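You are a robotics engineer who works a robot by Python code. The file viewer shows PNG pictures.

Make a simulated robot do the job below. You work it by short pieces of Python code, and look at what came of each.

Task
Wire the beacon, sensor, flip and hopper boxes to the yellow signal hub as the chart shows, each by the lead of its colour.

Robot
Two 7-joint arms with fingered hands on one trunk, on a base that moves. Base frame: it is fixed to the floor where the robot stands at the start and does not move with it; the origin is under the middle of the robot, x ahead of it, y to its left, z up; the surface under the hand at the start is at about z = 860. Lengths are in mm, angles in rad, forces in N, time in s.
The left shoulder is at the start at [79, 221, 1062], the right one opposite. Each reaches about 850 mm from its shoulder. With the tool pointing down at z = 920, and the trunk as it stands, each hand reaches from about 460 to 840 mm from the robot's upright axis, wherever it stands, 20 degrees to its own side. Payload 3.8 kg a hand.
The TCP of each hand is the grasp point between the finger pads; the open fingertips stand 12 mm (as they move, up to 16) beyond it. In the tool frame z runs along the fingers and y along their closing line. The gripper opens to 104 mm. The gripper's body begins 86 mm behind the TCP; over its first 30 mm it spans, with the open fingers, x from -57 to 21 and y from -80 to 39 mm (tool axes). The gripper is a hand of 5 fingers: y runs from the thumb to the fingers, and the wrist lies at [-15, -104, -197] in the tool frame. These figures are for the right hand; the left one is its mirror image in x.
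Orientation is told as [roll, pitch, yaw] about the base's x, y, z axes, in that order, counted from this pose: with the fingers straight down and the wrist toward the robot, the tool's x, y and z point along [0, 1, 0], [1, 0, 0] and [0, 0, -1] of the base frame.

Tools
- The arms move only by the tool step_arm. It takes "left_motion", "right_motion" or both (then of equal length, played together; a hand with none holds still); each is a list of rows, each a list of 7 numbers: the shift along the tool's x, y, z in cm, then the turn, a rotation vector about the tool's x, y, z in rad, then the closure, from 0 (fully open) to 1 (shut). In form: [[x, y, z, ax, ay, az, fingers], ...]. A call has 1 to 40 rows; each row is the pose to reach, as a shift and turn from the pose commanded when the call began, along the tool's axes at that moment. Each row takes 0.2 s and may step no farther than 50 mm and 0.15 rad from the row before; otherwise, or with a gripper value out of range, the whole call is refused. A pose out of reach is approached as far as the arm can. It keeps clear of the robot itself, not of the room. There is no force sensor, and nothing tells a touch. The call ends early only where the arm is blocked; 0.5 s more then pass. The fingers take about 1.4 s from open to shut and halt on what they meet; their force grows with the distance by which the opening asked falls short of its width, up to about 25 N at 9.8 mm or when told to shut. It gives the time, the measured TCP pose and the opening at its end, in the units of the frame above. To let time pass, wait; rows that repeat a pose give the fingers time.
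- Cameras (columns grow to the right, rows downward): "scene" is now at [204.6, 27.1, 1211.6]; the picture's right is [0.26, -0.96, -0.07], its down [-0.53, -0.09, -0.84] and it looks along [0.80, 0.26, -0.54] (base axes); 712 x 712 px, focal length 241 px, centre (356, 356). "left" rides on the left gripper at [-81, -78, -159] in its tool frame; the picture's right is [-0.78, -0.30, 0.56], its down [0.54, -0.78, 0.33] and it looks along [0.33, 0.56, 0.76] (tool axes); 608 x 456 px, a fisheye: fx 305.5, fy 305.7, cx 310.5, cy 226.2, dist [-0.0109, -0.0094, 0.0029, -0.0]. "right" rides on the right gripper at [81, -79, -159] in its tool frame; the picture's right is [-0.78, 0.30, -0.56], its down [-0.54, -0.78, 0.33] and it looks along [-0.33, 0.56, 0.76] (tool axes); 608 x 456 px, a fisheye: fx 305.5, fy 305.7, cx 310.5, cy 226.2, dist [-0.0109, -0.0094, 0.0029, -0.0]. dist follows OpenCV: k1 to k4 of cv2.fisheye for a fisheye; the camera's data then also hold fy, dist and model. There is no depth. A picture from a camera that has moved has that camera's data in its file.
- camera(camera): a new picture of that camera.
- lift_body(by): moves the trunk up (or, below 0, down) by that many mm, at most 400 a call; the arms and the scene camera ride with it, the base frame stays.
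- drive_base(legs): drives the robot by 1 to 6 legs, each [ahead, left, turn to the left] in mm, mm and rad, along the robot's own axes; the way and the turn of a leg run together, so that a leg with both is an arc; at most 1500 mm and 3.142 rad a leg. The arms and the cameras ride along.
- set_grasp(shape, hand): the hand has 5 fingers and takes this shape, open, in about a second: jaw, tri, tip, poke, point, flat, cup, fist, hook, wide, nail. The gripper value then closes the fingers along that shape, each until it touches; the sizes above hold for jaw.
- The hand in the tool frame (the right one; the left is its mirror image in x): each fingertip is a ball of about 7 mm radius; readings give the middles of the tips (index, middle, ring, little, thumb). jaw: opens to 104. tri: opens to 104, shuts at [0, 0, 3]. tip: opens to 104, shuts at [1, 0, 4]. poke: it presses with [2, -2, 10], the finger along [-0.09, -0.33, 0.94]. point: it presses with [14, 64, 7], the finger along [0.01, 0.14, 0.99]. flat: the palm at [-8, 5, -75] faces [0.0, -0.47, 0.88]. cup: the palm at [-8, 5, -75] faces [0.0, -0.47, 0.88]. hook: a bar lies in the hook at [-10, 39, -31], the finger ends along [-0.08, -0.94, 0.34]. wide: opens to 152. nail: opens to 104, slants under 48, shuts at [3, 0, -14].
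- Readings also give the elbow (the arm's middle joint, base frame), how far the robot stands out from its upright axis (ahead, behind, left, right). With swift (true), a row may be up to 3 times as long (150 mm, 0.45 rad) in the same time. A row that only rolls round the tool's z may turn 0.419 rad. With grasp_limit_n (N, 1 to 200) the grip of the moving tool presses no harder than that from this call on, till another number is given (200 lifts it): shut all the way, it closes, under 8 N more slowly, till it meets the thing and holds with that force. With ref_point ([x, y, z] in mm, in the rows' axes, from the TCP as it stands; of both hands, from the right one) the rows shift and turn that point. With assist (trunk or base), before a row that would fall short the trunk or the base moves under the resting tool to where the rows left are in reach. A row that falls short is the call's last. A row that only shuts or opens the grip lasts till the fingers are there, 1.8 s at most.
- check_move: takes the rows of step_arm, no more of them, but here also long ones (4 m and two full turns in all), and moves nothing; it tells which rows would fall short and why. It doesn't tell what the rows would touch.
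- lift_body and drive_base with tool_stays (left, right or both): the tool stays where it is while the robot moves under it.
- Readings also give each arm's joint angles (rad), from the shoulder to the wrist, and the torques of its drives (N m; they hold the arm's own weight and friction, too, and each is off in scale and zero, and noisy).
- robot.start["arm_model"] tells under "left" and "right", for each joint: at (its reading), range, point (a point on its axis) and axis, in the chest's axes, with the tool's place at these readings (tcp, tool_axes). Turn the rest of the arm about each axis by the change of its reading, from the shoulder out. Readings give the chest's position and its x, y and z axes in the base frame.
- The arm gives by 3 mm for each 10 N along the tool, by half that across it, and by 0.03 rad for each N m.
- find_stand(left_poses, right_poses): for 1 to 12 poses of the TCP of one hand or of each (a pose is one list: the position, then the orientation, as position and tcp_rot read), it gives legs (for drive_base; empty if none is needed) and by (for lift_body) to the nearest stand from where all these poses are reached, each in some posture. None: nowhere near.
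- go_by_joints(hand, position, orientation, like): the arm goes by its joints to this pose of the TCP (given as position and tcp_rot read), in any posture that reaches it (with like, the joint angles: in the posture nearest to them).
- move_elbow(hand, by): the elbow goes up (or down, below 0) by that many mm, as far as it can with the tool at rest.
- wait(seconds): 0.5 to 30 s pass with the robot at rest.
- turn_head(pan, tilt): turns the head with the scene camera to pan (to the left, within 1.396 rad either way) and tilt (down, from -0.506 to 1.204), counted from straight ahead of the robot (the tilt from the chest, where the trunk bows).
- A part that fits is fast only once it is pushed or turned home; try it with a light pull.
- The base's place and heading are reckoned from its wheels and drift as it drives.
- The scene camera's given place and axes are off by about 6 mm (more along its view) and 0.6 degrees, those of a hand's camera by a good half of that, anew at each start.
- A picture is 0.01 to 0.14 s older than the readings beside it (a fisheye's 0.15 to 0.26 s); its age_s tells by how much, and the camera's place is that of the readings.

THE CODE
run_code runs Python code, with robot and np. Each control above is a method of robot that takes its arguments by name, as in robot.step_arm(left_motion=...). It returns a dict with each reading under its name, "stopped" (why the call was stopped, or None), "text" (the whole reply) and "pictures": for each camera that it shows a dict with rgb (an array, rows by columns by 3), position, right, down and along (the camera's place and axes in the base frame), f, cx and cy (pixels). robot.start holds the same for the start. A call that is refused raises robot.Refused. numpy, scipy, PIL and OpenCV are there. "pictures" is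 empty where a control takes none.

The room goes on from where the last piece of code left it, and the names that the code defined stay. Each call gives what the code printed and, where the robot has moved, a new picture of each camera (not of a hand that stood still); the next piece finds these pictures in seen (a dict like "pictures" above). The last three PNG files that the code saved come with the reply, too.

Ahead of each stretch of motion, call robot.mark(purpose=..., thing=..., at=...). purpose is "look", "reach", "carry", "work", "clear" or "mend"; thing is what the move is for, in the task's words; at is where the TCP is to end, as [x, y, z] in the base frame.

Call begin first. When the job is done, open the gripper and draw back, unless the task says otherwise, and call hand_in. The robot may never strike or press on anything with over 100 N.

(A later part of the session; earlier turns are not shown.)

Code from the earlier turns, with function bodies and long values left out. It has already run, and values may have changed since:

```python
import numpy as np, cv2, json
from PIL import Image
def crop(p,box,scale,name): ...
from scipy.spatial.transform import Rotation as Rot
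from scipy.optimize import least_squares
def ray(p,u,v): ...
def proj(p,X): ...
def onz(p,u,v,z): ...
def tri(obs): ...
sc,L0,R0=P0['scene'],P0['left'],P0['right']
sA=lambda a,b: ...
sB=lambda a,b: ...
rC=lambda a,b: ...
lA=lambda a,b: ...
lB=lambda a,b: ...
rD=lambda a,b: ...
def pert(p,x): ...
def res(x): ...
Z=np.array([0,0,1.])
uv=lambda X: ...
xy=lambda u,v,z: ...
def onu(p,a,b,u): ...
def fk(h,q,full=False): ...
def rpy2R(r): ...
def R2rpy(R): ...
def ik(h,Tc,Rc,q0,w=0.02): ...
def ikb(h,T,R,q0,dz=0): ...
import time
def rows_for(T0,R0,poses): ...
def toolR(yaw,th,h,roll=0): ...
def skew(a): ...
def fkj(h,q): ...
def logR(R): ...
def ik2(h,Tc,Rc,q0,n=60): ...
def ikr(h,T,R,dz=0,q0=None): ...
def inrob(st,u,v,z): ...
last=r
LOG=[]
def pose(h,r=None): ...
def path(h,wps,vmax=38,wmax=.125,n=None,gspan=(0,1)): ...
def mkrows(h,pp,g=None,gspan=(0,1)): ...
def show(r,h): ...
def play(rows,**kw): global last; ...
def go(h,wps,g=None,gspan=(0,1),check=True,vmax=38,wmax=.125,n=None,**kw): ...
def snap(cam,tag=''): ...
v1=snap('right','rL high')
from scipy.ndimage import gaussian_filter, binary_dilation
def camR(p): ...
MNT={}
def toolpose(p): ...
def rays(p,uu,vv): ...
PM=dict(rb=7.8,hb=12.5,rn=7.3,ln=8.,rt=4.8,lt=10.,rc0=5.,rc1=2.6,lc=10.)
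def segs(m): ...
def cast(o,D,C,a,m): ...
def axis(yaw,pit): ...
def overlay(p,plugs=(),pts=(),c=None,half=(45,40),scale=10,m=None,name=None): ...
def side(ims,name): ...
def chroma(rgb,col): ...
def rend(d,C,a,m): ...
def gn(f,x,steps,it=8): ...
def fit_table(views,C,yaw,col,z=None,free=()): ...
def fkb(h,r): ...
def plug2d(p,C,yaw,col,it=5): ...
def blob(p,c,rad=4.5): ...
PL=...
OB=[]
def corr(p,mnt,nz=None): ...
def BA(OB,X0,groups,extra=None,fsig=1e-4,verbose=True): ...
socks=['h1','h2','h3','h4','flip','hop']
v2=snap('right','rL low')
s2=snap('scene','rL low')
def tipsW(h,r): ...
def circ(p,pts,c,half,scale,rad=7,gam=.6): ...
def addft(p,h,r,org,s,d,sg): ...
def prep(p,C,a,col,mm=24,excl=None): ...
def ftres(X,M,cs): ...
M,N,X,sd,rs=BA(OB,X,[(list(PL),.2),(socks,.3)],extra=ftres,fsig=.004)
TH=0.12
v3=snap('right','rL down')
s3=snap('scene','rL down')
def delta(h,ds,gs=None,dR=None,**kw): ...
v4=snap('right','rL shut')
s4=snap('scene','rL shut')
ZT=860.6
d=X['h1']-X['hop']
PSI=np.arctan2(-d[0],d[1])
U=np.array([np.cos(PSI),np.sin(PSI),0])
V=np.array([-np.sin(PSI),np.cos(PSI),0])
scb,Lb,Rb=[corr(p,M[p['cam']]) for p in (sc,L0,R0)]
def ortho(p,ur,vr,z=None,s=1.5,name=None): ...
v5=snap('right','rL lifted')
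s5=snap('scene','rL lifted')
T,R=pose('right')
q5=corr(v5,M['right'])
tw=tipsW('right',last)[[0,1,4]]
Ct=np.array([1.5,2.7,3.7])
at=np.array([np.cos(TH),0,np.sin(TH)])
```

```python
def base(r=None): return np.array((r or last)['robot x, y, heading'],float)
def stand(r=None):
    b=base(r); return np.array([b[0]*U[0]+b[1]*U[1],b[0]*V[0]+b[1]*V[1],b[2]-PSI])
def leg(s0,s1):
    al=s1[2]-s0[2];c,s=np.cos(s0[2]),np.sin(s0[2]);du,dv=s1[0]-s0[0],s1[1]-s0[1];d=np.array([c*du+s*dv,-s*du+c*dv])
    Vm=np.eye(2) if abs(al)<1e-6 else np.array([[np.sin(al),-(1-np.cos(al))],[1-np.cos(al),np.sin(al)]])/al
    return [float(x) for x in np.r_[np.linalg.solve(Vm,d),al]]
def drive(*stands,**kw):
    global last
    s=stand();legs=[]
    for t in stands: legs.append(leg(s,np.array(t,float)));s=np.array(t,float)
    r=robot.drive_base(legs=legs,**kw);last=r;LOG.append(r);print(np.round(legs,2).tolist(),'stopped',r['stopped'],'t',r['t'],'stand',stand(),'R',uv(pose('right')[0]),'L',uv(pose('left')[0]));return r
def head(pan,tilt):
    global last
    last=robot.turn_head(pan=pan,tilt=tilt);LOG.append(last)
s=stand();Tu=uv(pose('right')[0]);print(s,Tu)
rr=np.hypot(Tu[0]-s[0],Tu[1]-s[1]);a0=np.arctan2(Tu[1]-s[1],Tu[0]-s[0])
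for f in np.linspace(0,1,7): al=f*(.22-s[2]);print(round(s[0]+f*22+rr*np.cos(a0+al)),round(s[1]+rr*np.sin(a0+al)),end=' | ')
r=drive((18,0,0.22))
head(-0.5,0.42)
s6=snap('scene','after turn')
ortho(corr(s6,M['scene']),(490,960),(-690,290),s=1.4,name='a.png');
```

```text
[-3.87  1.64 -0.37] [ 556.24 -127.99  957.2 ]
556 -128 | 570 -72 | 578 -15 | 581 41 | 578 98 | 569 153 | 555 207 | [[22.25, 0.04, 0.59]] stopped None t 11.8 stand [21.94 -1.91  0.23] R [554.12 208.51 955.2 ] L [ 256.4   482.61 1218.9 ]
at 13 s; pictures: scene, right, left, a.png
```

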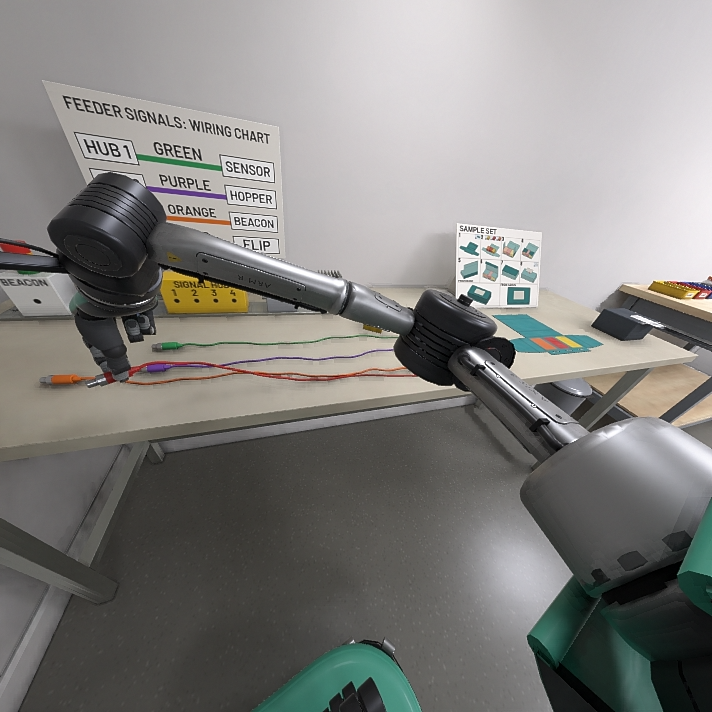

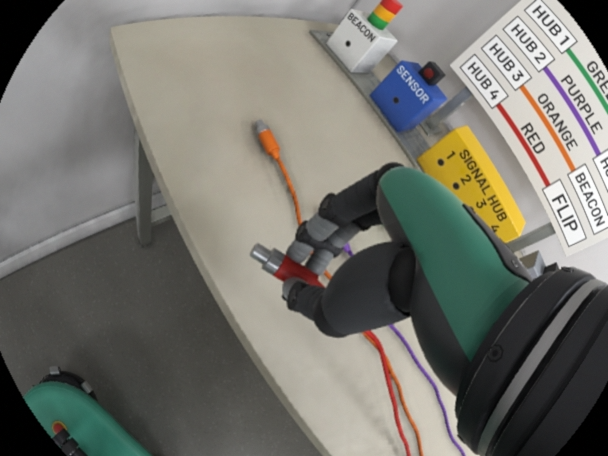

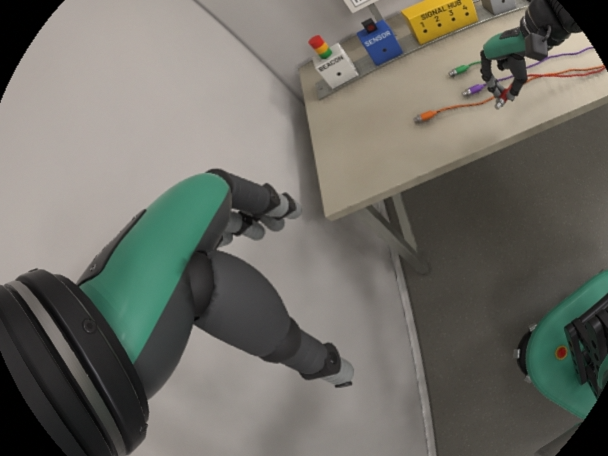

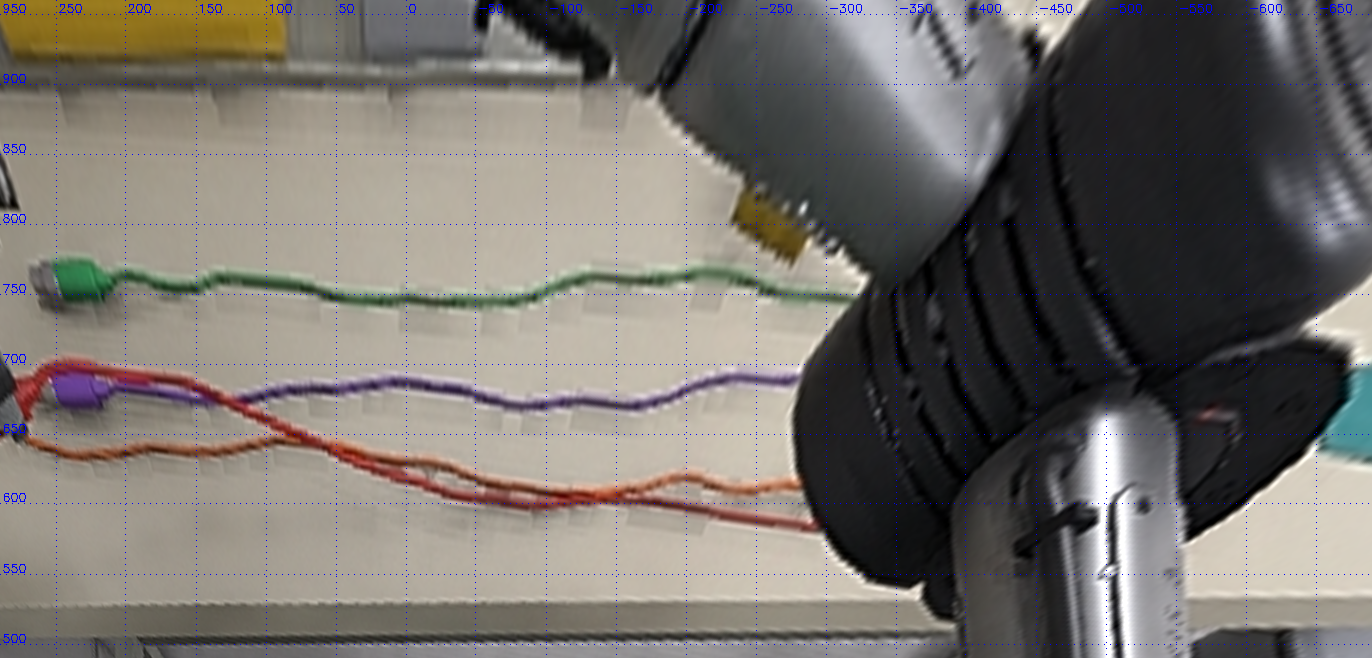

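```python
v6=snap('right','after turn'); l6=snap('left','after turn')
r=drive((235,0,0.22))
v7=snap('right','at stand'); l7=snap('left','at stand'); s7=snap('scene','at stand')
Ri=toolR(PSI-np.pi/2,TH,'right')
Ct=np.array([1.5,2.2,4.0])
def tcp_for(Csock,gap,R,Ct,at=None): # nose 'gap' mm before the face
    return Csock-(gap+PM['hb']+PM['ln']+PM['lt'])*U-R@Ct
T1=tcp_for(X['h4'],115,Ri,Ct)+[0,0,25];print(uv(T1))
rows=mkrows('right',path('right',[(T1,Ri),(tcp_for(X['h4'],60,Ri,Ct),Ri),(tcp_for(X['h4'],-14,Ri,Ct),Ri)]))
print(len(rows),robot.check_move(right_motion=rows)['text'])
ortho(corr(s7,M['scene']),(490,960),(-690,290),s=1.4,name='a.png');
```

```text
[[208.27, -45.43, -0.01]] stopped None t 16.0 stand [237.65  -3.07   0.23] R [770.19 212.04 955.6 ] L [ 475.65  484.67 1218.1 ]
[755.35 111.94 933.53]
24 right hand would fall short: row 24 (row 24: joint 2 at its end (1 is at the shoulder); short by 13.0 mm and 0.0 rad; the last pose is in reach with the trunk moved by -50.0 mm; with assist the robot looks for a place from which the rows are in reach)
right fingertips at the last pose, as now bent (base frame): [[794.0, 419.0, 906.0], [778.0, 413.0, 904.0], [748.0, 421.0, 972.0], [736.0, 417.0, 974.0], [779.0, 438.0, 907.0]]
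at 16 s; pictures: scene, right, left, a.png
```

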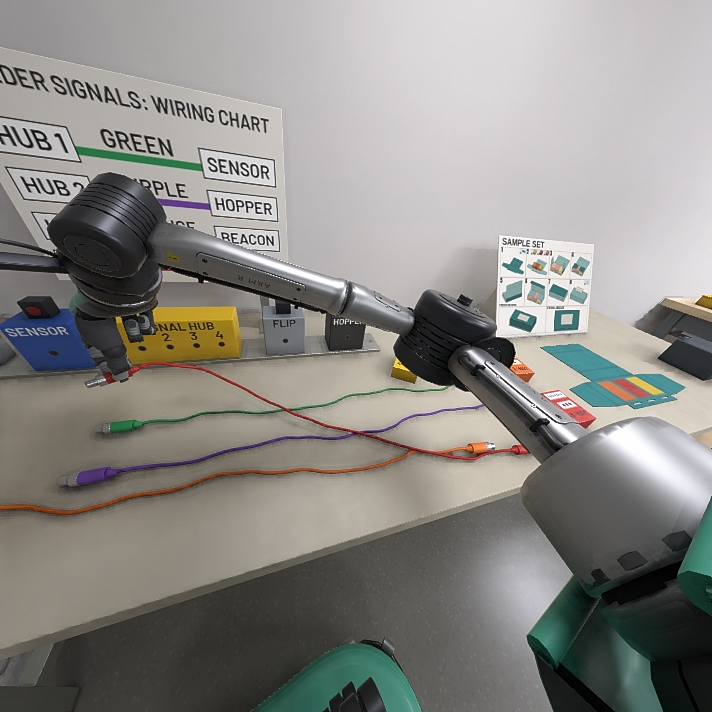

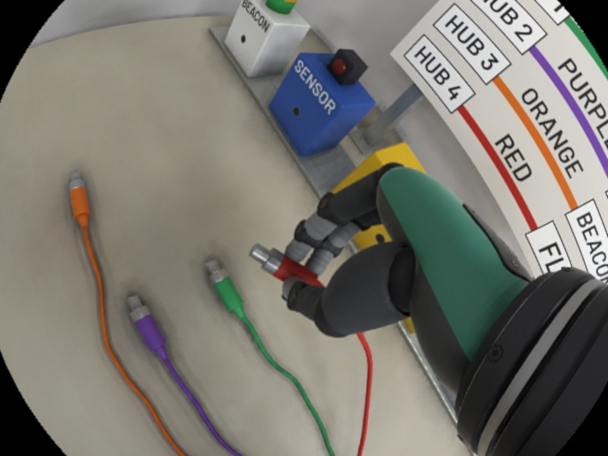

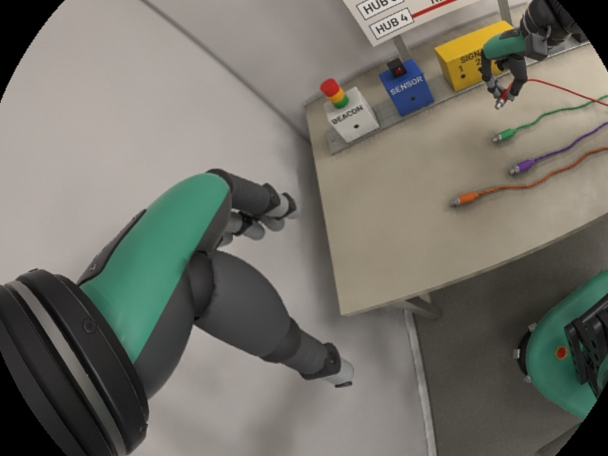

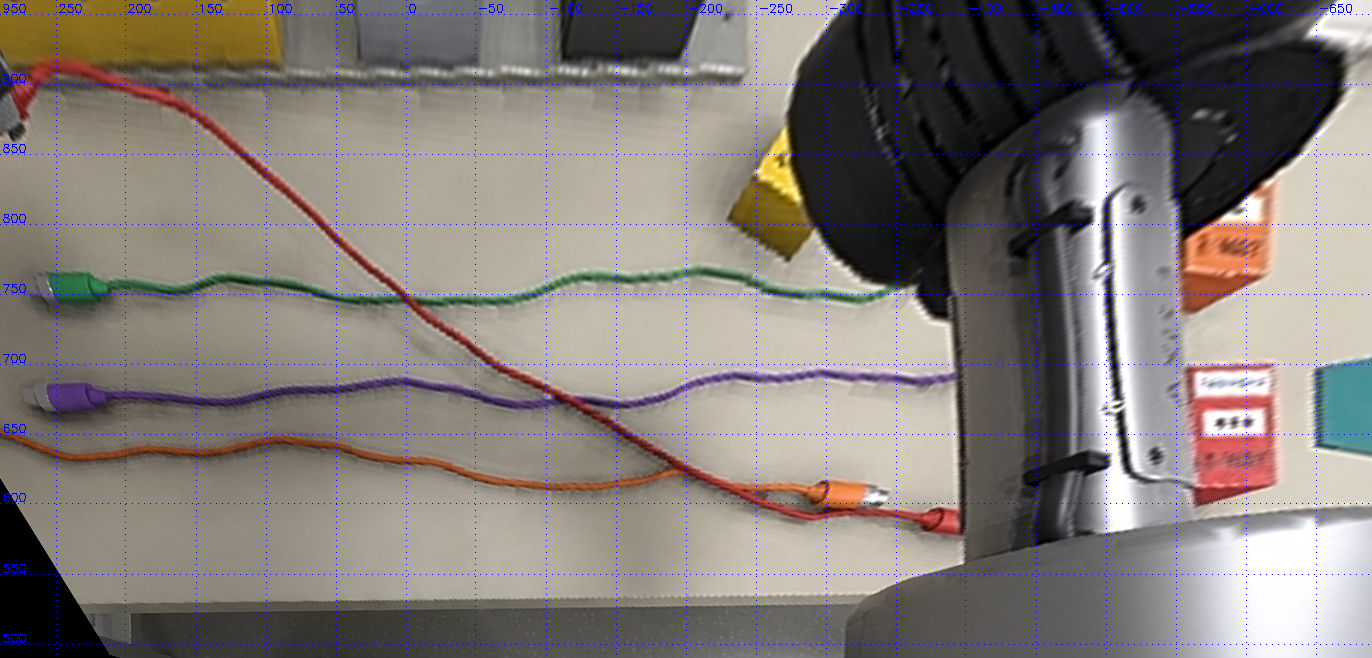

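```python
for ro in(.15,.25,.35):
    Ri=toolR(PSI-np.pi/2,TH,'right',ro)
    T1=tcp_for(X['h4'],115,Ri,Ct)+[0,0,25]
    for gp in(-14,-30,-45):
        rows=mkrows('right',path('right',[(T1,Ri),(tcp_for(X['h4'],60,Ri,Ct),Ri),(tcp_for(X['h4'],gp,Ri,Ct),Ri)]))
        print(ro,gp,robot.check_move(right_motion=rows)['text'].split('\n')[0])
print(last['right_joint angles'],last['right_elbow'],last['chest position'])
```

```text
0.15 -14 every row is in reach
0.15 -30 right hand would fall short: row 24 (row 24: the arm is stretched; short by 6.0 mm and 0.0 rad; the last pose is in reach with the trunk moved by -50.0 mm; with assist the robot looks for a place from which the rows are in reach)
0.15 -45 right hand would fall short: row 23, 24 (row 23: joint 2 at its end (1 is at the shoulder); short by 9.0 mm and 0.0 rad; the last pose is in reach with the trunk moved by -100.0 mm; with assist the robot looks for a place from which the rows are in reach)
0.25 -14 every row is in reach
0.25 -30 every row is in reach
0.25 -45 right hand would fall short: row 24 (row 24: the arm is stretched; short by 6.0 mm and 0.0 rad; the last pose is in reach with the trunk moved by -50.0 mm; with assist the robot looks for a place from which the rows are in reach)
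0.35 -14 every row is in reach
0.35 -30 every row is in reach
0.35 -45 every row is in reach
[1.77, 0.316, -1.269, 1.614, -2.04, 1.36, -2.22] [683.6, 63.6, 1058.5] [254.0, 112.1, 1072.4]
at 16 s; pictures: scene
```

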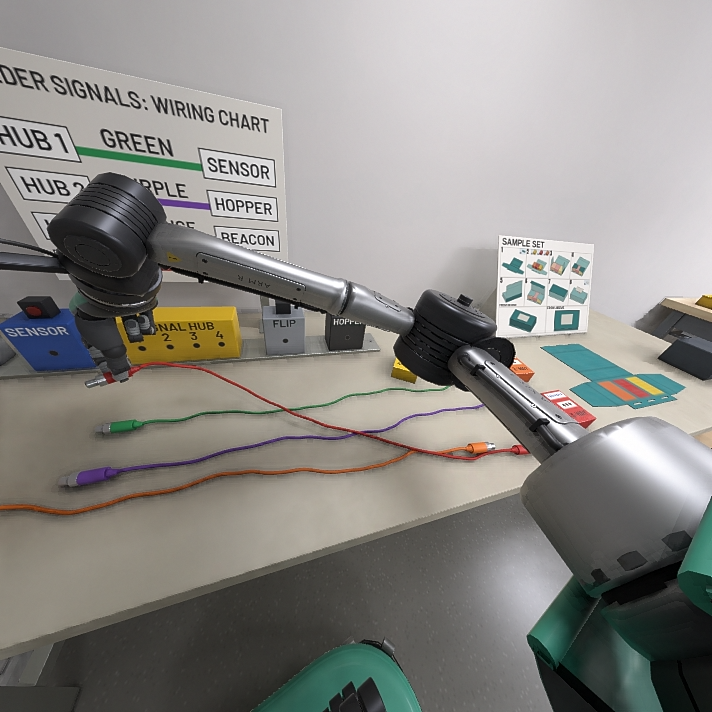

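```python
RO=.33
Ri=toolR(PSI-np.pi/2,TH,'right',RO)
T1=tcp_for(X['h4'],115,Ri,Ct)+[0,0,20]
r=go('right',[(T1,Ri)])
v8=snap('right','h4 115'); s8=snap('scene','h4 115'); l8=snap('left','h4 115')
T,R=pose('right');q8=corr(v8,M['right'])
overlay(q8,[(T+R@Ct,R@at)],pts=[X[k] for k in socks],c=(220,200),half=(130,110),scale=5,name='a.png')
overlay(corr(s8,M['scene']),[(T+R@Ct,R@at)],pts=[X[k] for k in socks],c=proj(s8,T+40*U),half=(70,50),scale=8,name='b.png');
```

```text
t 20.4 stopped None right [660.1, 380.5, 927.8] [0.123, 0.332, -1.192] w 11.3 tips [[9.1, 14.4, 4.6], [-7.8, 12.6, 4.6], [2.4, -8.9, 2.0]] q [2.162, 0.237, -1.761, 1.48, -1.368, 1.801, -0.105] elbow [658.4, 74.0, 1157.7]
at 20 s; pictures: scene, right, a.png, b.png
```

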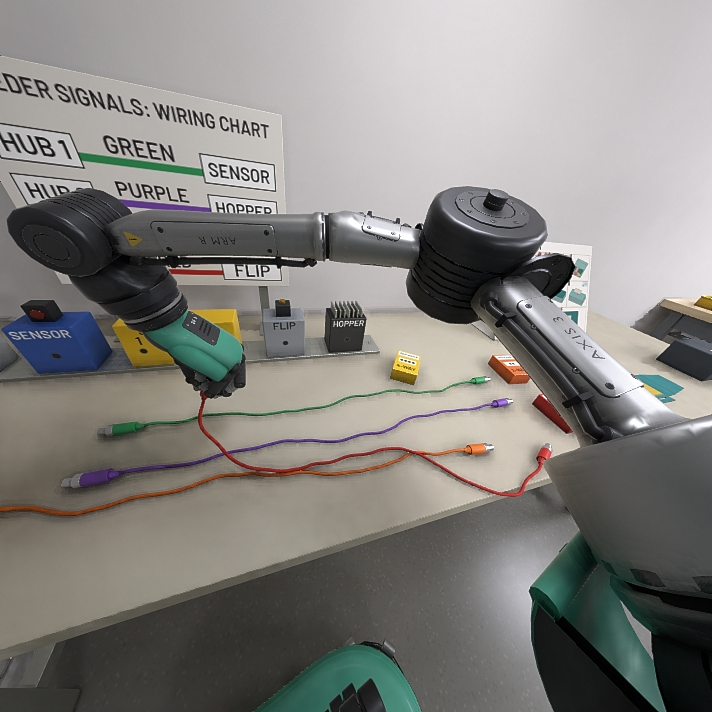

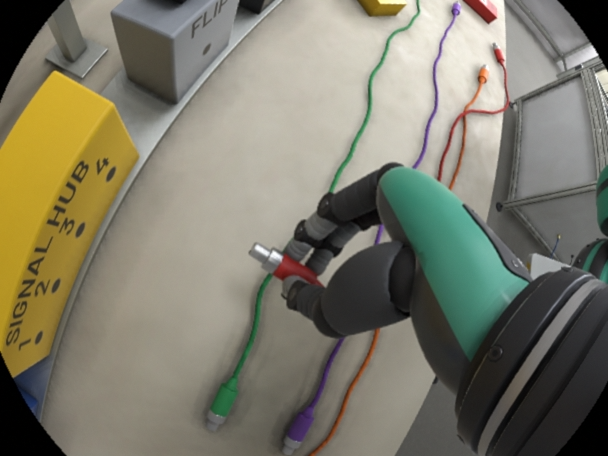

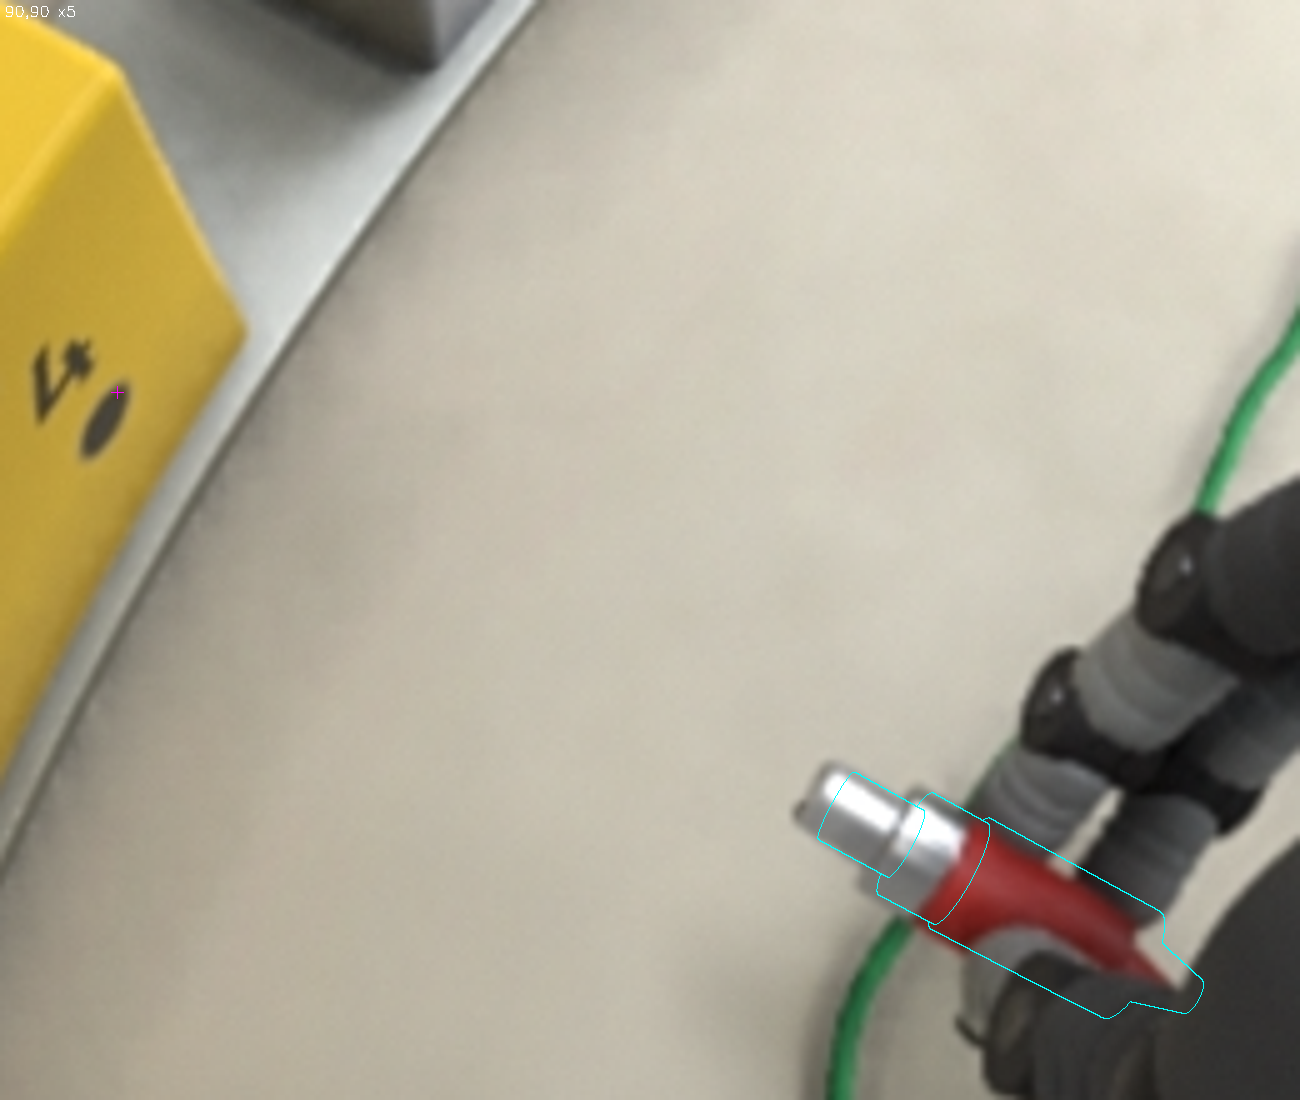

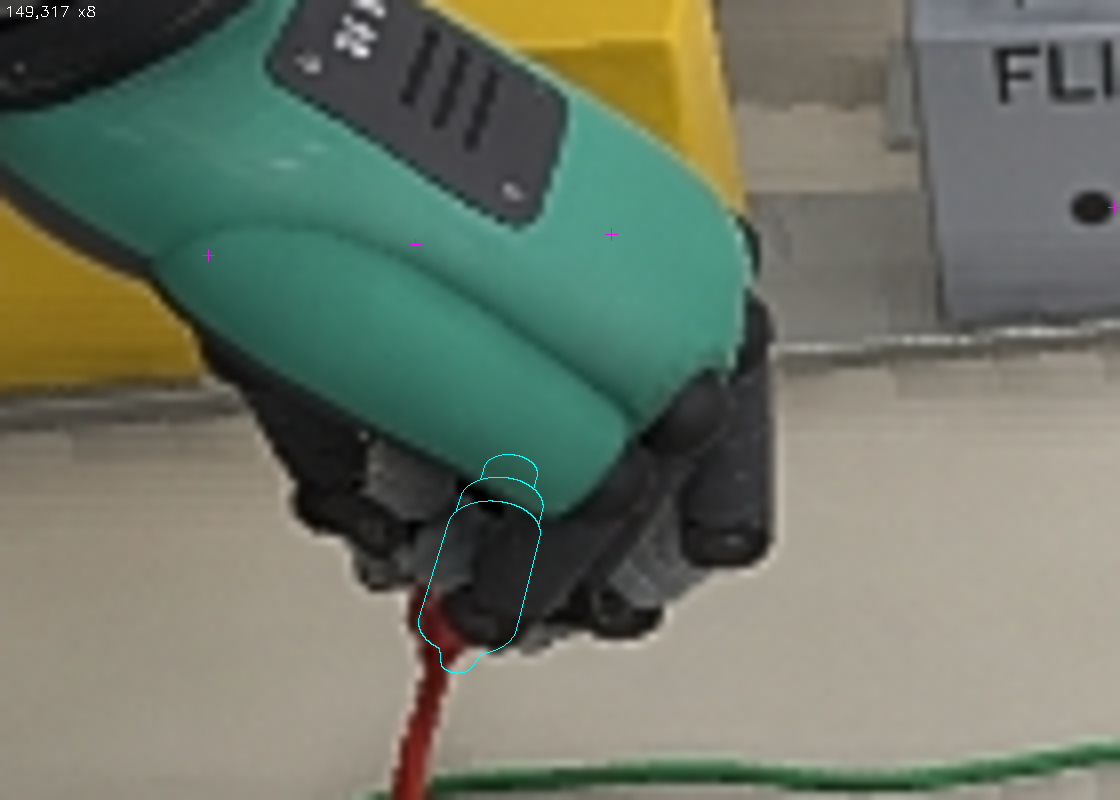

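```python
from scipy.ndimage import label as cclabel
def blob2(p,c,R=14,minarea=5):
    g=p['rgb'].astype(float).mean(-1);x0,y0=int(c[0])-R,int(c[1])-R
    s=np.array(Image.fromarray(g).crop((x0,y0,x0+2*R+1,y0+2*R+1)));yy,xx=np.mgrid[0:2*R+1,0:2*R+1]
    rr=np.hypot(xx+.5+x0-c[0],yy+.5+y0-c[1]);bg=np.median(s[(rr<R*.8)&(s>0)]);mn=s[(rr<R*.55)&(s>0)].min()
    lab,n=cclabel((s<(bg+mn)/2)&(s>0));best=None
    for i in range(1,n+1):
        m=lab==i
        if m.sum()<minarea: continue
        dd=np.hypot(xx[m].mean()+.5+x0-c[0],yy[m].mean()+.5+y0-c[1])
        if best is None or dd<best[0]: best=(dd,m)
    m=best[1];md=binary_dilation(m,iterations=2)&~binary_dilation((lab>0)&~m,iterations=1)|m
    ring=binary_dilation(m,iterations=4)&~binary_dilation(m,iterations=2)&~binary_dilation(lab>0,iterations=2)
    bg=np.median(s[ring]) if ring.sum()>5 else bg
    w=np.clip((bg-s)/(bg-np.percentile(s[m],25)),0,1);w=np.clip(w-.1,0,None)*md
    return np.array([((xx+.5)*w).sum()/w.sum()+x0,((yy+.5)*w).sum()/w.sum()+y0])
def mark_img(p,cs,name,scale=2):
    im=cv2.resize(p['rgb'],None,fx=scale,fy=scale,interpolation=cv2.INTER_CUBIC)
    for k,c in cs.items():
        cv2.drawMarker(im,(int(c[0]*scale),int(c[1]*scale)),(255,0,255),cv2.MARKER_CROSS,8,1);cv2.putText(im,k,(int(c[0]*scale)+6,int(c[1]*scale)-6),0,.45,(255,0,255),1)
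    if name: Image.fromarray(im).save(name)
    return im
X['sen']=xy(903.3,368,904.7);X['bea']=xy(903.3,508,904.7)
def extract(p,names,q=None,off=(0,0)):
    q=q or corr(p,M[p['cam']]);out={}
    for k in names:
        c0=proj(q,X[k])+off
        try:
            if k in PL:
                c,Cc,yw,e=plug2d(q,onz(q,*c0,X[k][2]),PL[k][1],PL[k][0],it=4)
            else: c=blob2(p,c0,R=int(np.clip(14*p['f']/np.linalg.norm(X[k]-p['position']),7,22)))
        except Exception as ex: print('fail',k,ex);continue
        out[k]=c
    print(p.get('tag'),p['cam'],{k:(c-proj(q,X[k])).round(1).tolist() for k,c in out.items()});return out
EX=[(sc,extract(sc,['sen','bea'])),
(v5,extract(v5,['gL','pL','flip','hop','h4'])),(s5,extract(s5,['gL','pL','oL','h1','h2','h3','h4','flip','sen','bea'])),
(v6,extract(v6,['oL','h1','h2','sen','bea'])),(l6,extract(l6,['oL','gL','pL','sen','bea','h1','h2','h3','h4'])),(s6,extract(s6,['gL','oL','h1','h2','h3','h4','bea'])),
(v7,extract(v7,['oL','gL','pL','sen','bea'])),(l7,extract(l7,['oL','gL','pL','sen','bea','h1'])),(s7,extract(s7,['gL','pL','sen','h2','h3','h4','flip'])),
(v8,extract(v8,['gL','pL','h1','h2','h3','h4','flip'],off=(-2,5))),(s8,extract(s8,['gL','pL','gR','pR','sen','h1','flip']))]
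D=dict((p['tag']+p['cam'] if 'tag' in p else 's0',(p,e)) for p,e in EX)
side([mark_img(v8,EX[9][1],None,1.3),mark_img(v7,EX[6][1],None,1.3)],'a.png');side([mark_img(s7,EX[8][1],None,1.1),mark_img(l7,EX[7][1],None,1.3)],'b.png');side([mark_img(v6,EX[3][1],None,1.3),mark_img(l6,EX[4][1],None,1.3)],'c.png')
```

```text
None scene {'sen': [0.1, 0.1], 'bea': [-0.7, 0.2]}
rL lifted right {'gL': [-0.0, -0.6], 'pL': [-0.0, -0.6], 'flip': [-0.2, -0.7], 'hop': [-0.3, -0.7], 'h4': [-0.2, -0.7]}
rL lifted scene {'gL': [0.0, 0.0], 'pL': [0.1, 0.0], 'oL': [0.1, 0.0], 'h1': [0.1, 0.1], 'h2': [0.1, 0.0], 'h3': [0.2, 0.2], 'h4': [0.1, 0.1], 'flip': [-0.0, 0.1], 'sen': [0.1, 0.1], 'bea': [-0.7, 0.2]}
after turn right {'oL': [0.3, 0.3], 'h1': [-0.3, 0.1], 'h2': [-0.3, -0.0], 'sen': [-0.2, -0.1], 'bea': [-0.7, -1.0]}
after turn left {'oL': [0.2, 1.1], 'gL': [0.1, 1.1], 'pL': [0.1, 0.9], 'sen': [0.2, 1.5], 'bea': [-0.3, 1.8], 'h1': [0.0, 1.3], 'h2': [-0.0, 1.3], 'h3': [-0.1, 1.3], 'h4': [-0.2, 1.3]}
after turn scene {'gL': [-1.4, 0.3], 'oL': [-3.1, 0.7], 'h1': [-1.3, 0.2], 'h2': [-1.2, 0.2], 'h3': [-1.1, 0.2], 'h4': [-1.1, 0.2], 'bea': [-3.7, 0.3]}
at stand right {'oL': [-0.1, -0.4], 'gL': [-0.8, -2.3], 'pL': [0.5, -2.7], 'sen': [-2.8, -0.6], 'bea': [-3.3, -0.9]}
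at stand left {'oL': [-1.2, 0.7], 'gL': [-1.6, 0.7], 'pL': [-1.6, 0.5], 'sen': [-1.6, 1.4], 'bea': [-2.0, 2.0], 'h1': [-1.7, 1.1]}
at stand scene {'gL': [-4.0, 1.3], 'pL': [-4.3, 1.7], 'sen': [-4.7, 1.3], 'h2': [-3.6, 0.5], 'h3': [-3.3, 0.4], 'h4': [-3.1, 0.3], 'flip': [-2.7, 0.1]}
h4 115 right {'gL': [-0.7, 3.8], 'pL': [-1.2, 3.1], 'h1': [0.4, 6.7], 'h2': [-0.7, 6.7], 'h3': [-1.7, 6.4], 'h4': [-2.5, 5.7], 'flip': [-3.2, 2.9]}
h4 115 scene {'gL': [-4.0, 1.3], 'pL': [-6.5, 2.3], 'gR': [-3.0, -0.9], 'pR': [-3.2, -1.2], 'sen': [-4.6, 1.4], 'h1': [-4.0, 0.7], 'flip': [-2.8, 0.1]}
at 20 s; pictures: a.png, b.png, c.png
```

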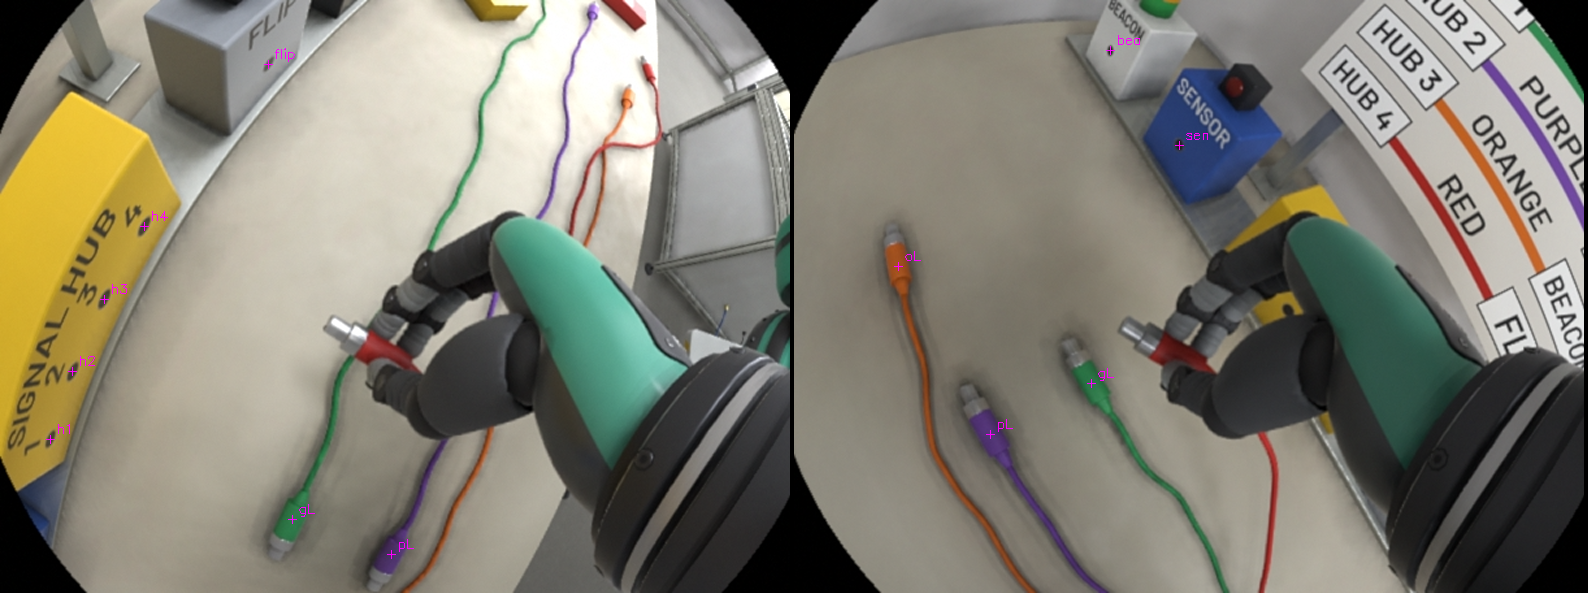

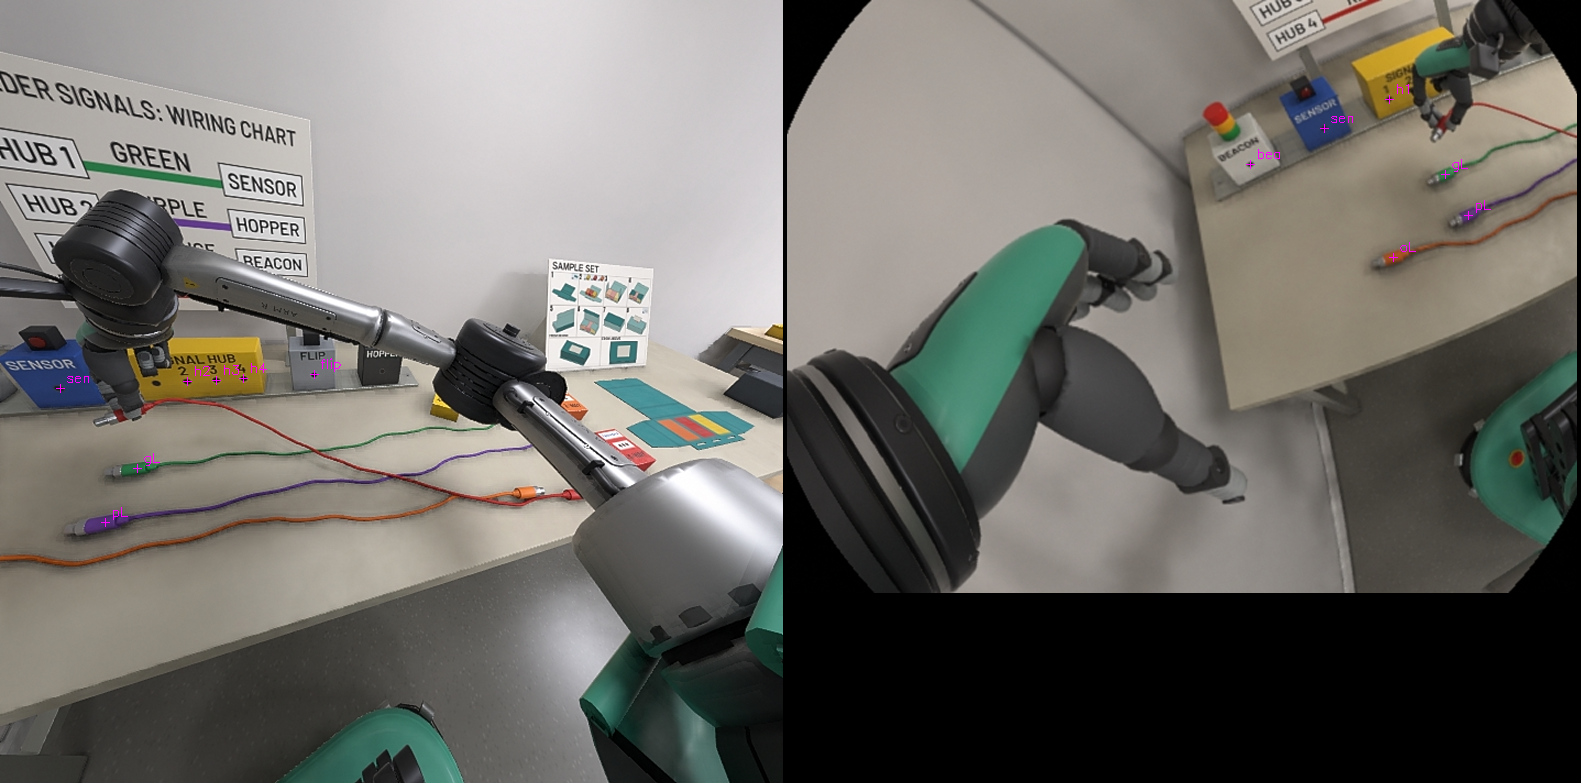

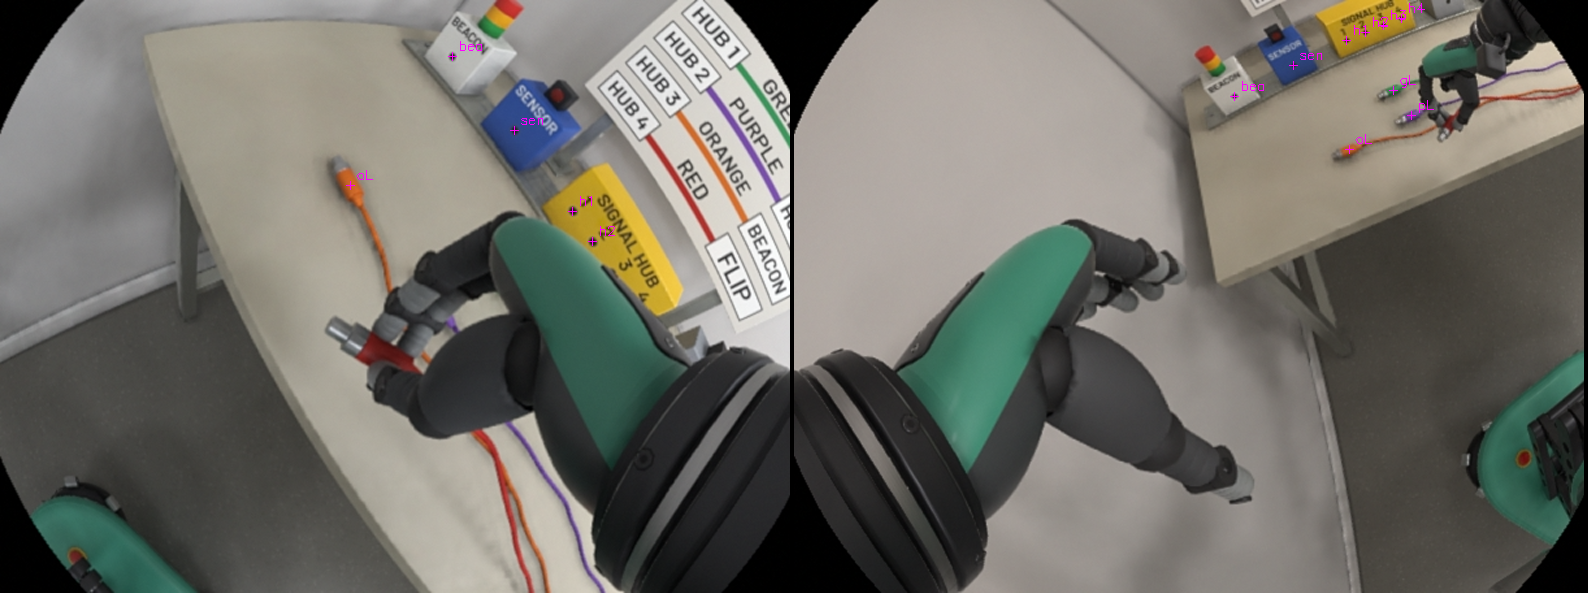

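```python
for p in (sc,L0,R0,v1,v2,v3,v4,v5,s2,s3,s4,s5): p['st']=0
for p in (v6,l6,s6): p['st']=1
for p in (v7,l7,s7,v8,s8,l8): p['st']=2
X['pL2']=X['pL'].copy();PL['pL2']=PL['pL']
for p,e in EX:
    for k,c in e.items():
        if k=='pL' and (p is v8 or p is s8): k='pL2'
        if p is s6 and k in('oL','bea'): continue
        sg=.2 if k not in PL else (.3 if p['cam']=='scene' else .45)
        if k in('hop','sen'): sg=.35
        OB.append((k,p,c,sg))
OB=[o for o in OB if o[0] not in('hubTR','hubBR','railR')]
for k in('hubTR','hubBR','railR'): X.pop(k)
socks=['h1','h2','h3','h4','flip','hop','sen','bea']
def stT(x,p):
    b=np.r_[base(p['read'])[:2],0];R=Rot.from_euler('z',x[2]).as_matrix();return R,b-R@b+np.r_[x[:2],0]
def corr2(p,mnt,nz,sx):
    q=corr(p,mnt,nz);R,t=stT(sx,p);q['position']=R@q['position']+t
    for k in('right','down','along'): q[k]=R@q[k]
    return q
from scipy.sparse import lil_matrix
def BA2(OB,X0,M0,verbose=True,psig=.8,rsig=.002):
    ks=list(X0);vs=[]
    for k,p,c,s in OB:
        if not any(p is v for v in vs): vs.append(p)
    per=[[o for o in OB if o[1] is v] for v in vs];kid=[[ks.index(o[0]) for o in pv] for pv in per];cc=[np.array([o[2] for o in pv]) for pv in per];sg=[np.array([o[3] for o in pv])[:,None] for pv in per]
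    cn=['scene','left','right'];nv=len(vs);ns=max(v['st'] for v in vs)+1
    def unpack(x): return dict(zip(cn,x[:21].reshape(3,7))),x[21:21+6*nv].reshape(nv,6),x[21+6*nv:21+6*nv+3*ns].reshape(ns,3),x[21+6*nv+3*ns:].reshape(-1,3)
    pi=[ks.index(k) for k in ks if k in PL];si=[ks.index(k) for k in socks];hi=[ks.index(k) for k in('h1','h2','h3','h4')]
    def f(x):
        M,N,ST,Xa=unpack(x)
        r=[((proj(corr2(v,M[v['cam']],N[i],ST[v['st']]),Xa[kid[i]])-cc[i])/sg[i]).ravel() for i,v in enumerate(vs)]
        r+=[M['scene']/[3,3,6,.007,.007,.007,.004],M['left']/[3,3,3,.004,.004,.004,.004],M['right']/[3,3,3,.004,.004,.004,.004],(N/[psig,psig,psig,rsig,rsig,rsig]).ravel(),ST[0]/[.01,.01,1e-5],(ST[1:]/[15,15,.03]).ravel()]
        r.append((Xa[pi,2]-Xa[pi,2].mean())/.2);r.append((Xa[si,2]-Xa[si,2].mean())/.15)
        d=Xa[ks.index('bea')]-Xa[ks.index('hop')];n=np.array([d[1],-d[0],0])/np.hypot(d[0],d[1]);uu=Xa[si]@n;r.append((uu-uu.mean())/.3)
        r.append((np.diff(Xa[hi],2,axis=0)/.05).ravel());r.append(ftres(None,M,None))
        return np.concatenate(r)
    s=least_squares(f,np.r_[np.concatenate([M0[c] for c in cn]),np.zeros(6*nv+3*ns),np.array([X0[k] for k in ks]).ravel()],x_scale='jac',loss='soft_l1',f_scale=2,max_nfev=25)
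    M,N,ST,Xa=unpack(s.x);sd=unpack(np.sqrt(np.diag(np.linalg.inv(s.jac.T@s.jac))))
    Q={id(v):corr2(v,M[v['cam']],N[i],ST[v['st']]) for i,v in enumerate(vs)}
    if verbose:
        print('cost',round(s.cost,1),'n',len(OB)*2)
        for c in cn: print(c,M[c][:3],M[c][3:6]*57.3,'f%',round(M[c][6]*100,2),'sd',sd[0][c][:3],sd[0][c][3:6]*57.3)
        print('stands',(ST*[1,1,57.3]).round(2).tolist())
        for i,v in enumerate(vs): print(v.get('tag'),v['cam'],N[i][:3],N[i][3:]*57.3,'rms',np.sqrt(np.mean((proj(Q[id(v)],Xa[kid[i]])-cc[i])**2)).round(2))
    return M,Q,ST,dict(zip(ks,Xa)),dict(zip(ks,sd[3]))
t=time.time();M,Q,ST,X,sd=BA2(OB,X,M);print(time.time()-t)
d=X['bea']-X['hop']; PSI=np.arctan2(-d[0],d[1]); print('psi',PSI)
U=np.array([np.cos(PSI),np.sin(PSI),0]);V=np.array([-np.sin(PSI),np.cos(PSI),0])
for k in X: print(k,uv(X[k]),sd[k])
```

```text
cost 39.5 n 226
scene [ 2.43 -0.82  7.61] [0.55 0.69 0.62] f% 0.05 sd [1.05 1.04 1.27] [0.12 0.12 0.09]
left [1.87 0.1  1.31] [ 0.52  0.25 -0.14] f% -0.22 sd [1.68 1.69 1.94] [0.17 0.14 0.12]
right [3.21 2.49 2.16] [-0.42  0.07 -0.09] f% -0.15 sd [0.46 0.51 1.02] [0.11 0.1  0.11]
stands [[0.0, 0.0, 0.0], [-0.29, 0.16, -0.14], [-1.63, -2.36, -0.36]]
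None scene [ 0.07  0.55 -0.3 ] [-0.01 -0.02  0.02] rms 0.08
None left [ 0.14 -0.04 -0.42] [-0.04  0.02  0.01] rms 0.07
None right [ 0.1  -0.46  0.28] [ 0.   -0.04 -0.02] rms 0.06
rL high right [ 0.34  0.08 -0.45] [-0.07  0.05  0.08] rms 0.1
rL low right [-0.56  0.14  0.25] [0.07 0.01 0.01] rms 0.09
rL lifted right [-0.07 -0.44 -0.19] [-0.05  0.04 -0.05] rms 0.06
rL lifted scene [-0.04  0.18 -0.06] [-0.03 -0.04  0.04] rms 0.06
after turn right [-0.13  0.18 -0.16] [-0.08  0.    0.05] rms 0.1
after turn left [ 0.06 -0.01  0.26] [ 0.02 -0.11 -0.05] rms 0.1
after turn scene [ 0.07 -0.18 -0.02] [-0.02 -0.02 -0.02] rms 0.05
at stand right [-0.63  0.23  0.95] [ 0.13  0.01 -0.01] rms 0.15
at stand left [-0.16 -0.09  0.  ] [-0.03  0.01 -0.  ] rms 0.08
at stand scene [0.29 0.09 0.23] [ 0.04 -0.   -0.01] rms 0.09
h4 115 right [ 0.35 -0.06 -0.51] [-0.04  0.04 -0.03] rms 0.21
h4 115 scene [ 0.11 -0.16  0.23] [ 0.03 -0.03 -0.01] rms 0.12
16.35795307159424
psi 0.3783742163650754
h1 [900.82 239.48 906.16] [1.4  1.48 1.05]
h2 [900.85 195.29 906.15] [1.36 1.39 1.05]
h3 [900.88 151.1  906.14] [1.33 1.31 1.05]
h4 [900.9  106.91 906.13] [1.31 1.24 1.05]
flip [900.85 -17.25 906.14] [1.31 1.07 1.05]
hop [ 900.86 -157.21  906.13] [1.48 1.01 1.06]
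gL [748.27 223.2  869.63] [1.14 1.23 1.07]
pL [672.53 225.02 869.59] [1.05 1.16 1.07]
oL [658.49 352.81 869.66] [1.23 1.44 1.08]
gR [ 751.79 -436.73  869.62] [1.86 1.22 1.08]
pR [ 680.73 -434.98  869.6 ] [1.56 1.09 1.08]
oR [ 598.64 -304.69  869.62] [1.15 0.81 1.08]
rL [ 570.41 -147.47  869.65] [0.8  0.55 1.08]
sen [900.84 363.37 906.08] [1.57 1.74 1.06]
bea [900.86 504.45 906.16] [1.78 2.13 1.06]
pL2 [671.9  226.51 869.58] [1.1  1.25 1.08]
at 20 s; pictures: none, as the robot has not moved
```

```python
def camInTool(h):
    t,Rm=MNT[h];t=np.array([81.*(1 if h=='right' else -1),-78.6,-158.6]);m=M[h]
    return t+Rm@m[:3],Rm@Rot.from_rotvec(m[3:6]).as_matrix()
# average nominal mount from all right views
Rs=[];ts=[]
for p in(R0,v1,v2,v3,v4,v5,v6,v7,v8):
    T,R=pose('right',p['read']);ts.append(R.T@(p['position']-T));Rs.append(R.T@camR(p))
print(np.array(ts),np.mean(ts,0));MNT['right']=(np.mean(ts,0),Rot.from_matrix(np.array(Rs)).mean().as_matrix())
def toolOf(q):
    t,Rm=camInTool(q['cam']);R=Rot.from_matrix(camR(q)@Rm.T).as_matrix();return q['position']-R@t,R
def inhand(q,Ct,at):
    T,R=toolOf(q);return T+R@Ct,R@at
def taxis(h,yw,pt): # plug axis in the tool frame
    s=1 if h=='right' else -1
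    return np.array([s*np.cos(yw)*np.cos(pt),np.sin(yw)*np.cos(pt),np.sin(pt)])
Ct=np.array([2.0,1.5,5.0]);at=taxis('right',0,TH)
side([overlay(Q[id(p)],[inhand(Q[id(p)],Ct,at)],c=(283,268),half=(42,32),scale=9) for p in(v6,v8)],'a.png')
side([overlay(Q[id(s)],[inhand(Q[id(p)],Ct,at)],half=(30,18),scale=12) for p,s in((v7,s7),(v6,s6))],'b.png')
side([overlay(Q[id(s)],[inhand(Q[id(p)],Ct,at)],half=(18,18),scale=14) for p,s in((v5,s5),(v7,l7),(v8,s8))],'c.png')
```

```text
[[  82.78  -79.18 -158.32]
 [  81.55  -80.06 -158.03]
 [  81.32  -77.52 -158.02]
 [  81.24  -78.76 -158.61]
 [  83.91  -78.16 -157.58]
 [  80.23  -76.71 -158.04]
 [  81.14  -77.92 -159.7 ]
 [  80.55  -78.84 -159.06]
 [  83.91  -79.86 -160.23]] [  81.85  -78.56 -158.62]
at 20 s; pictures: a.png, b.png, c.png
```

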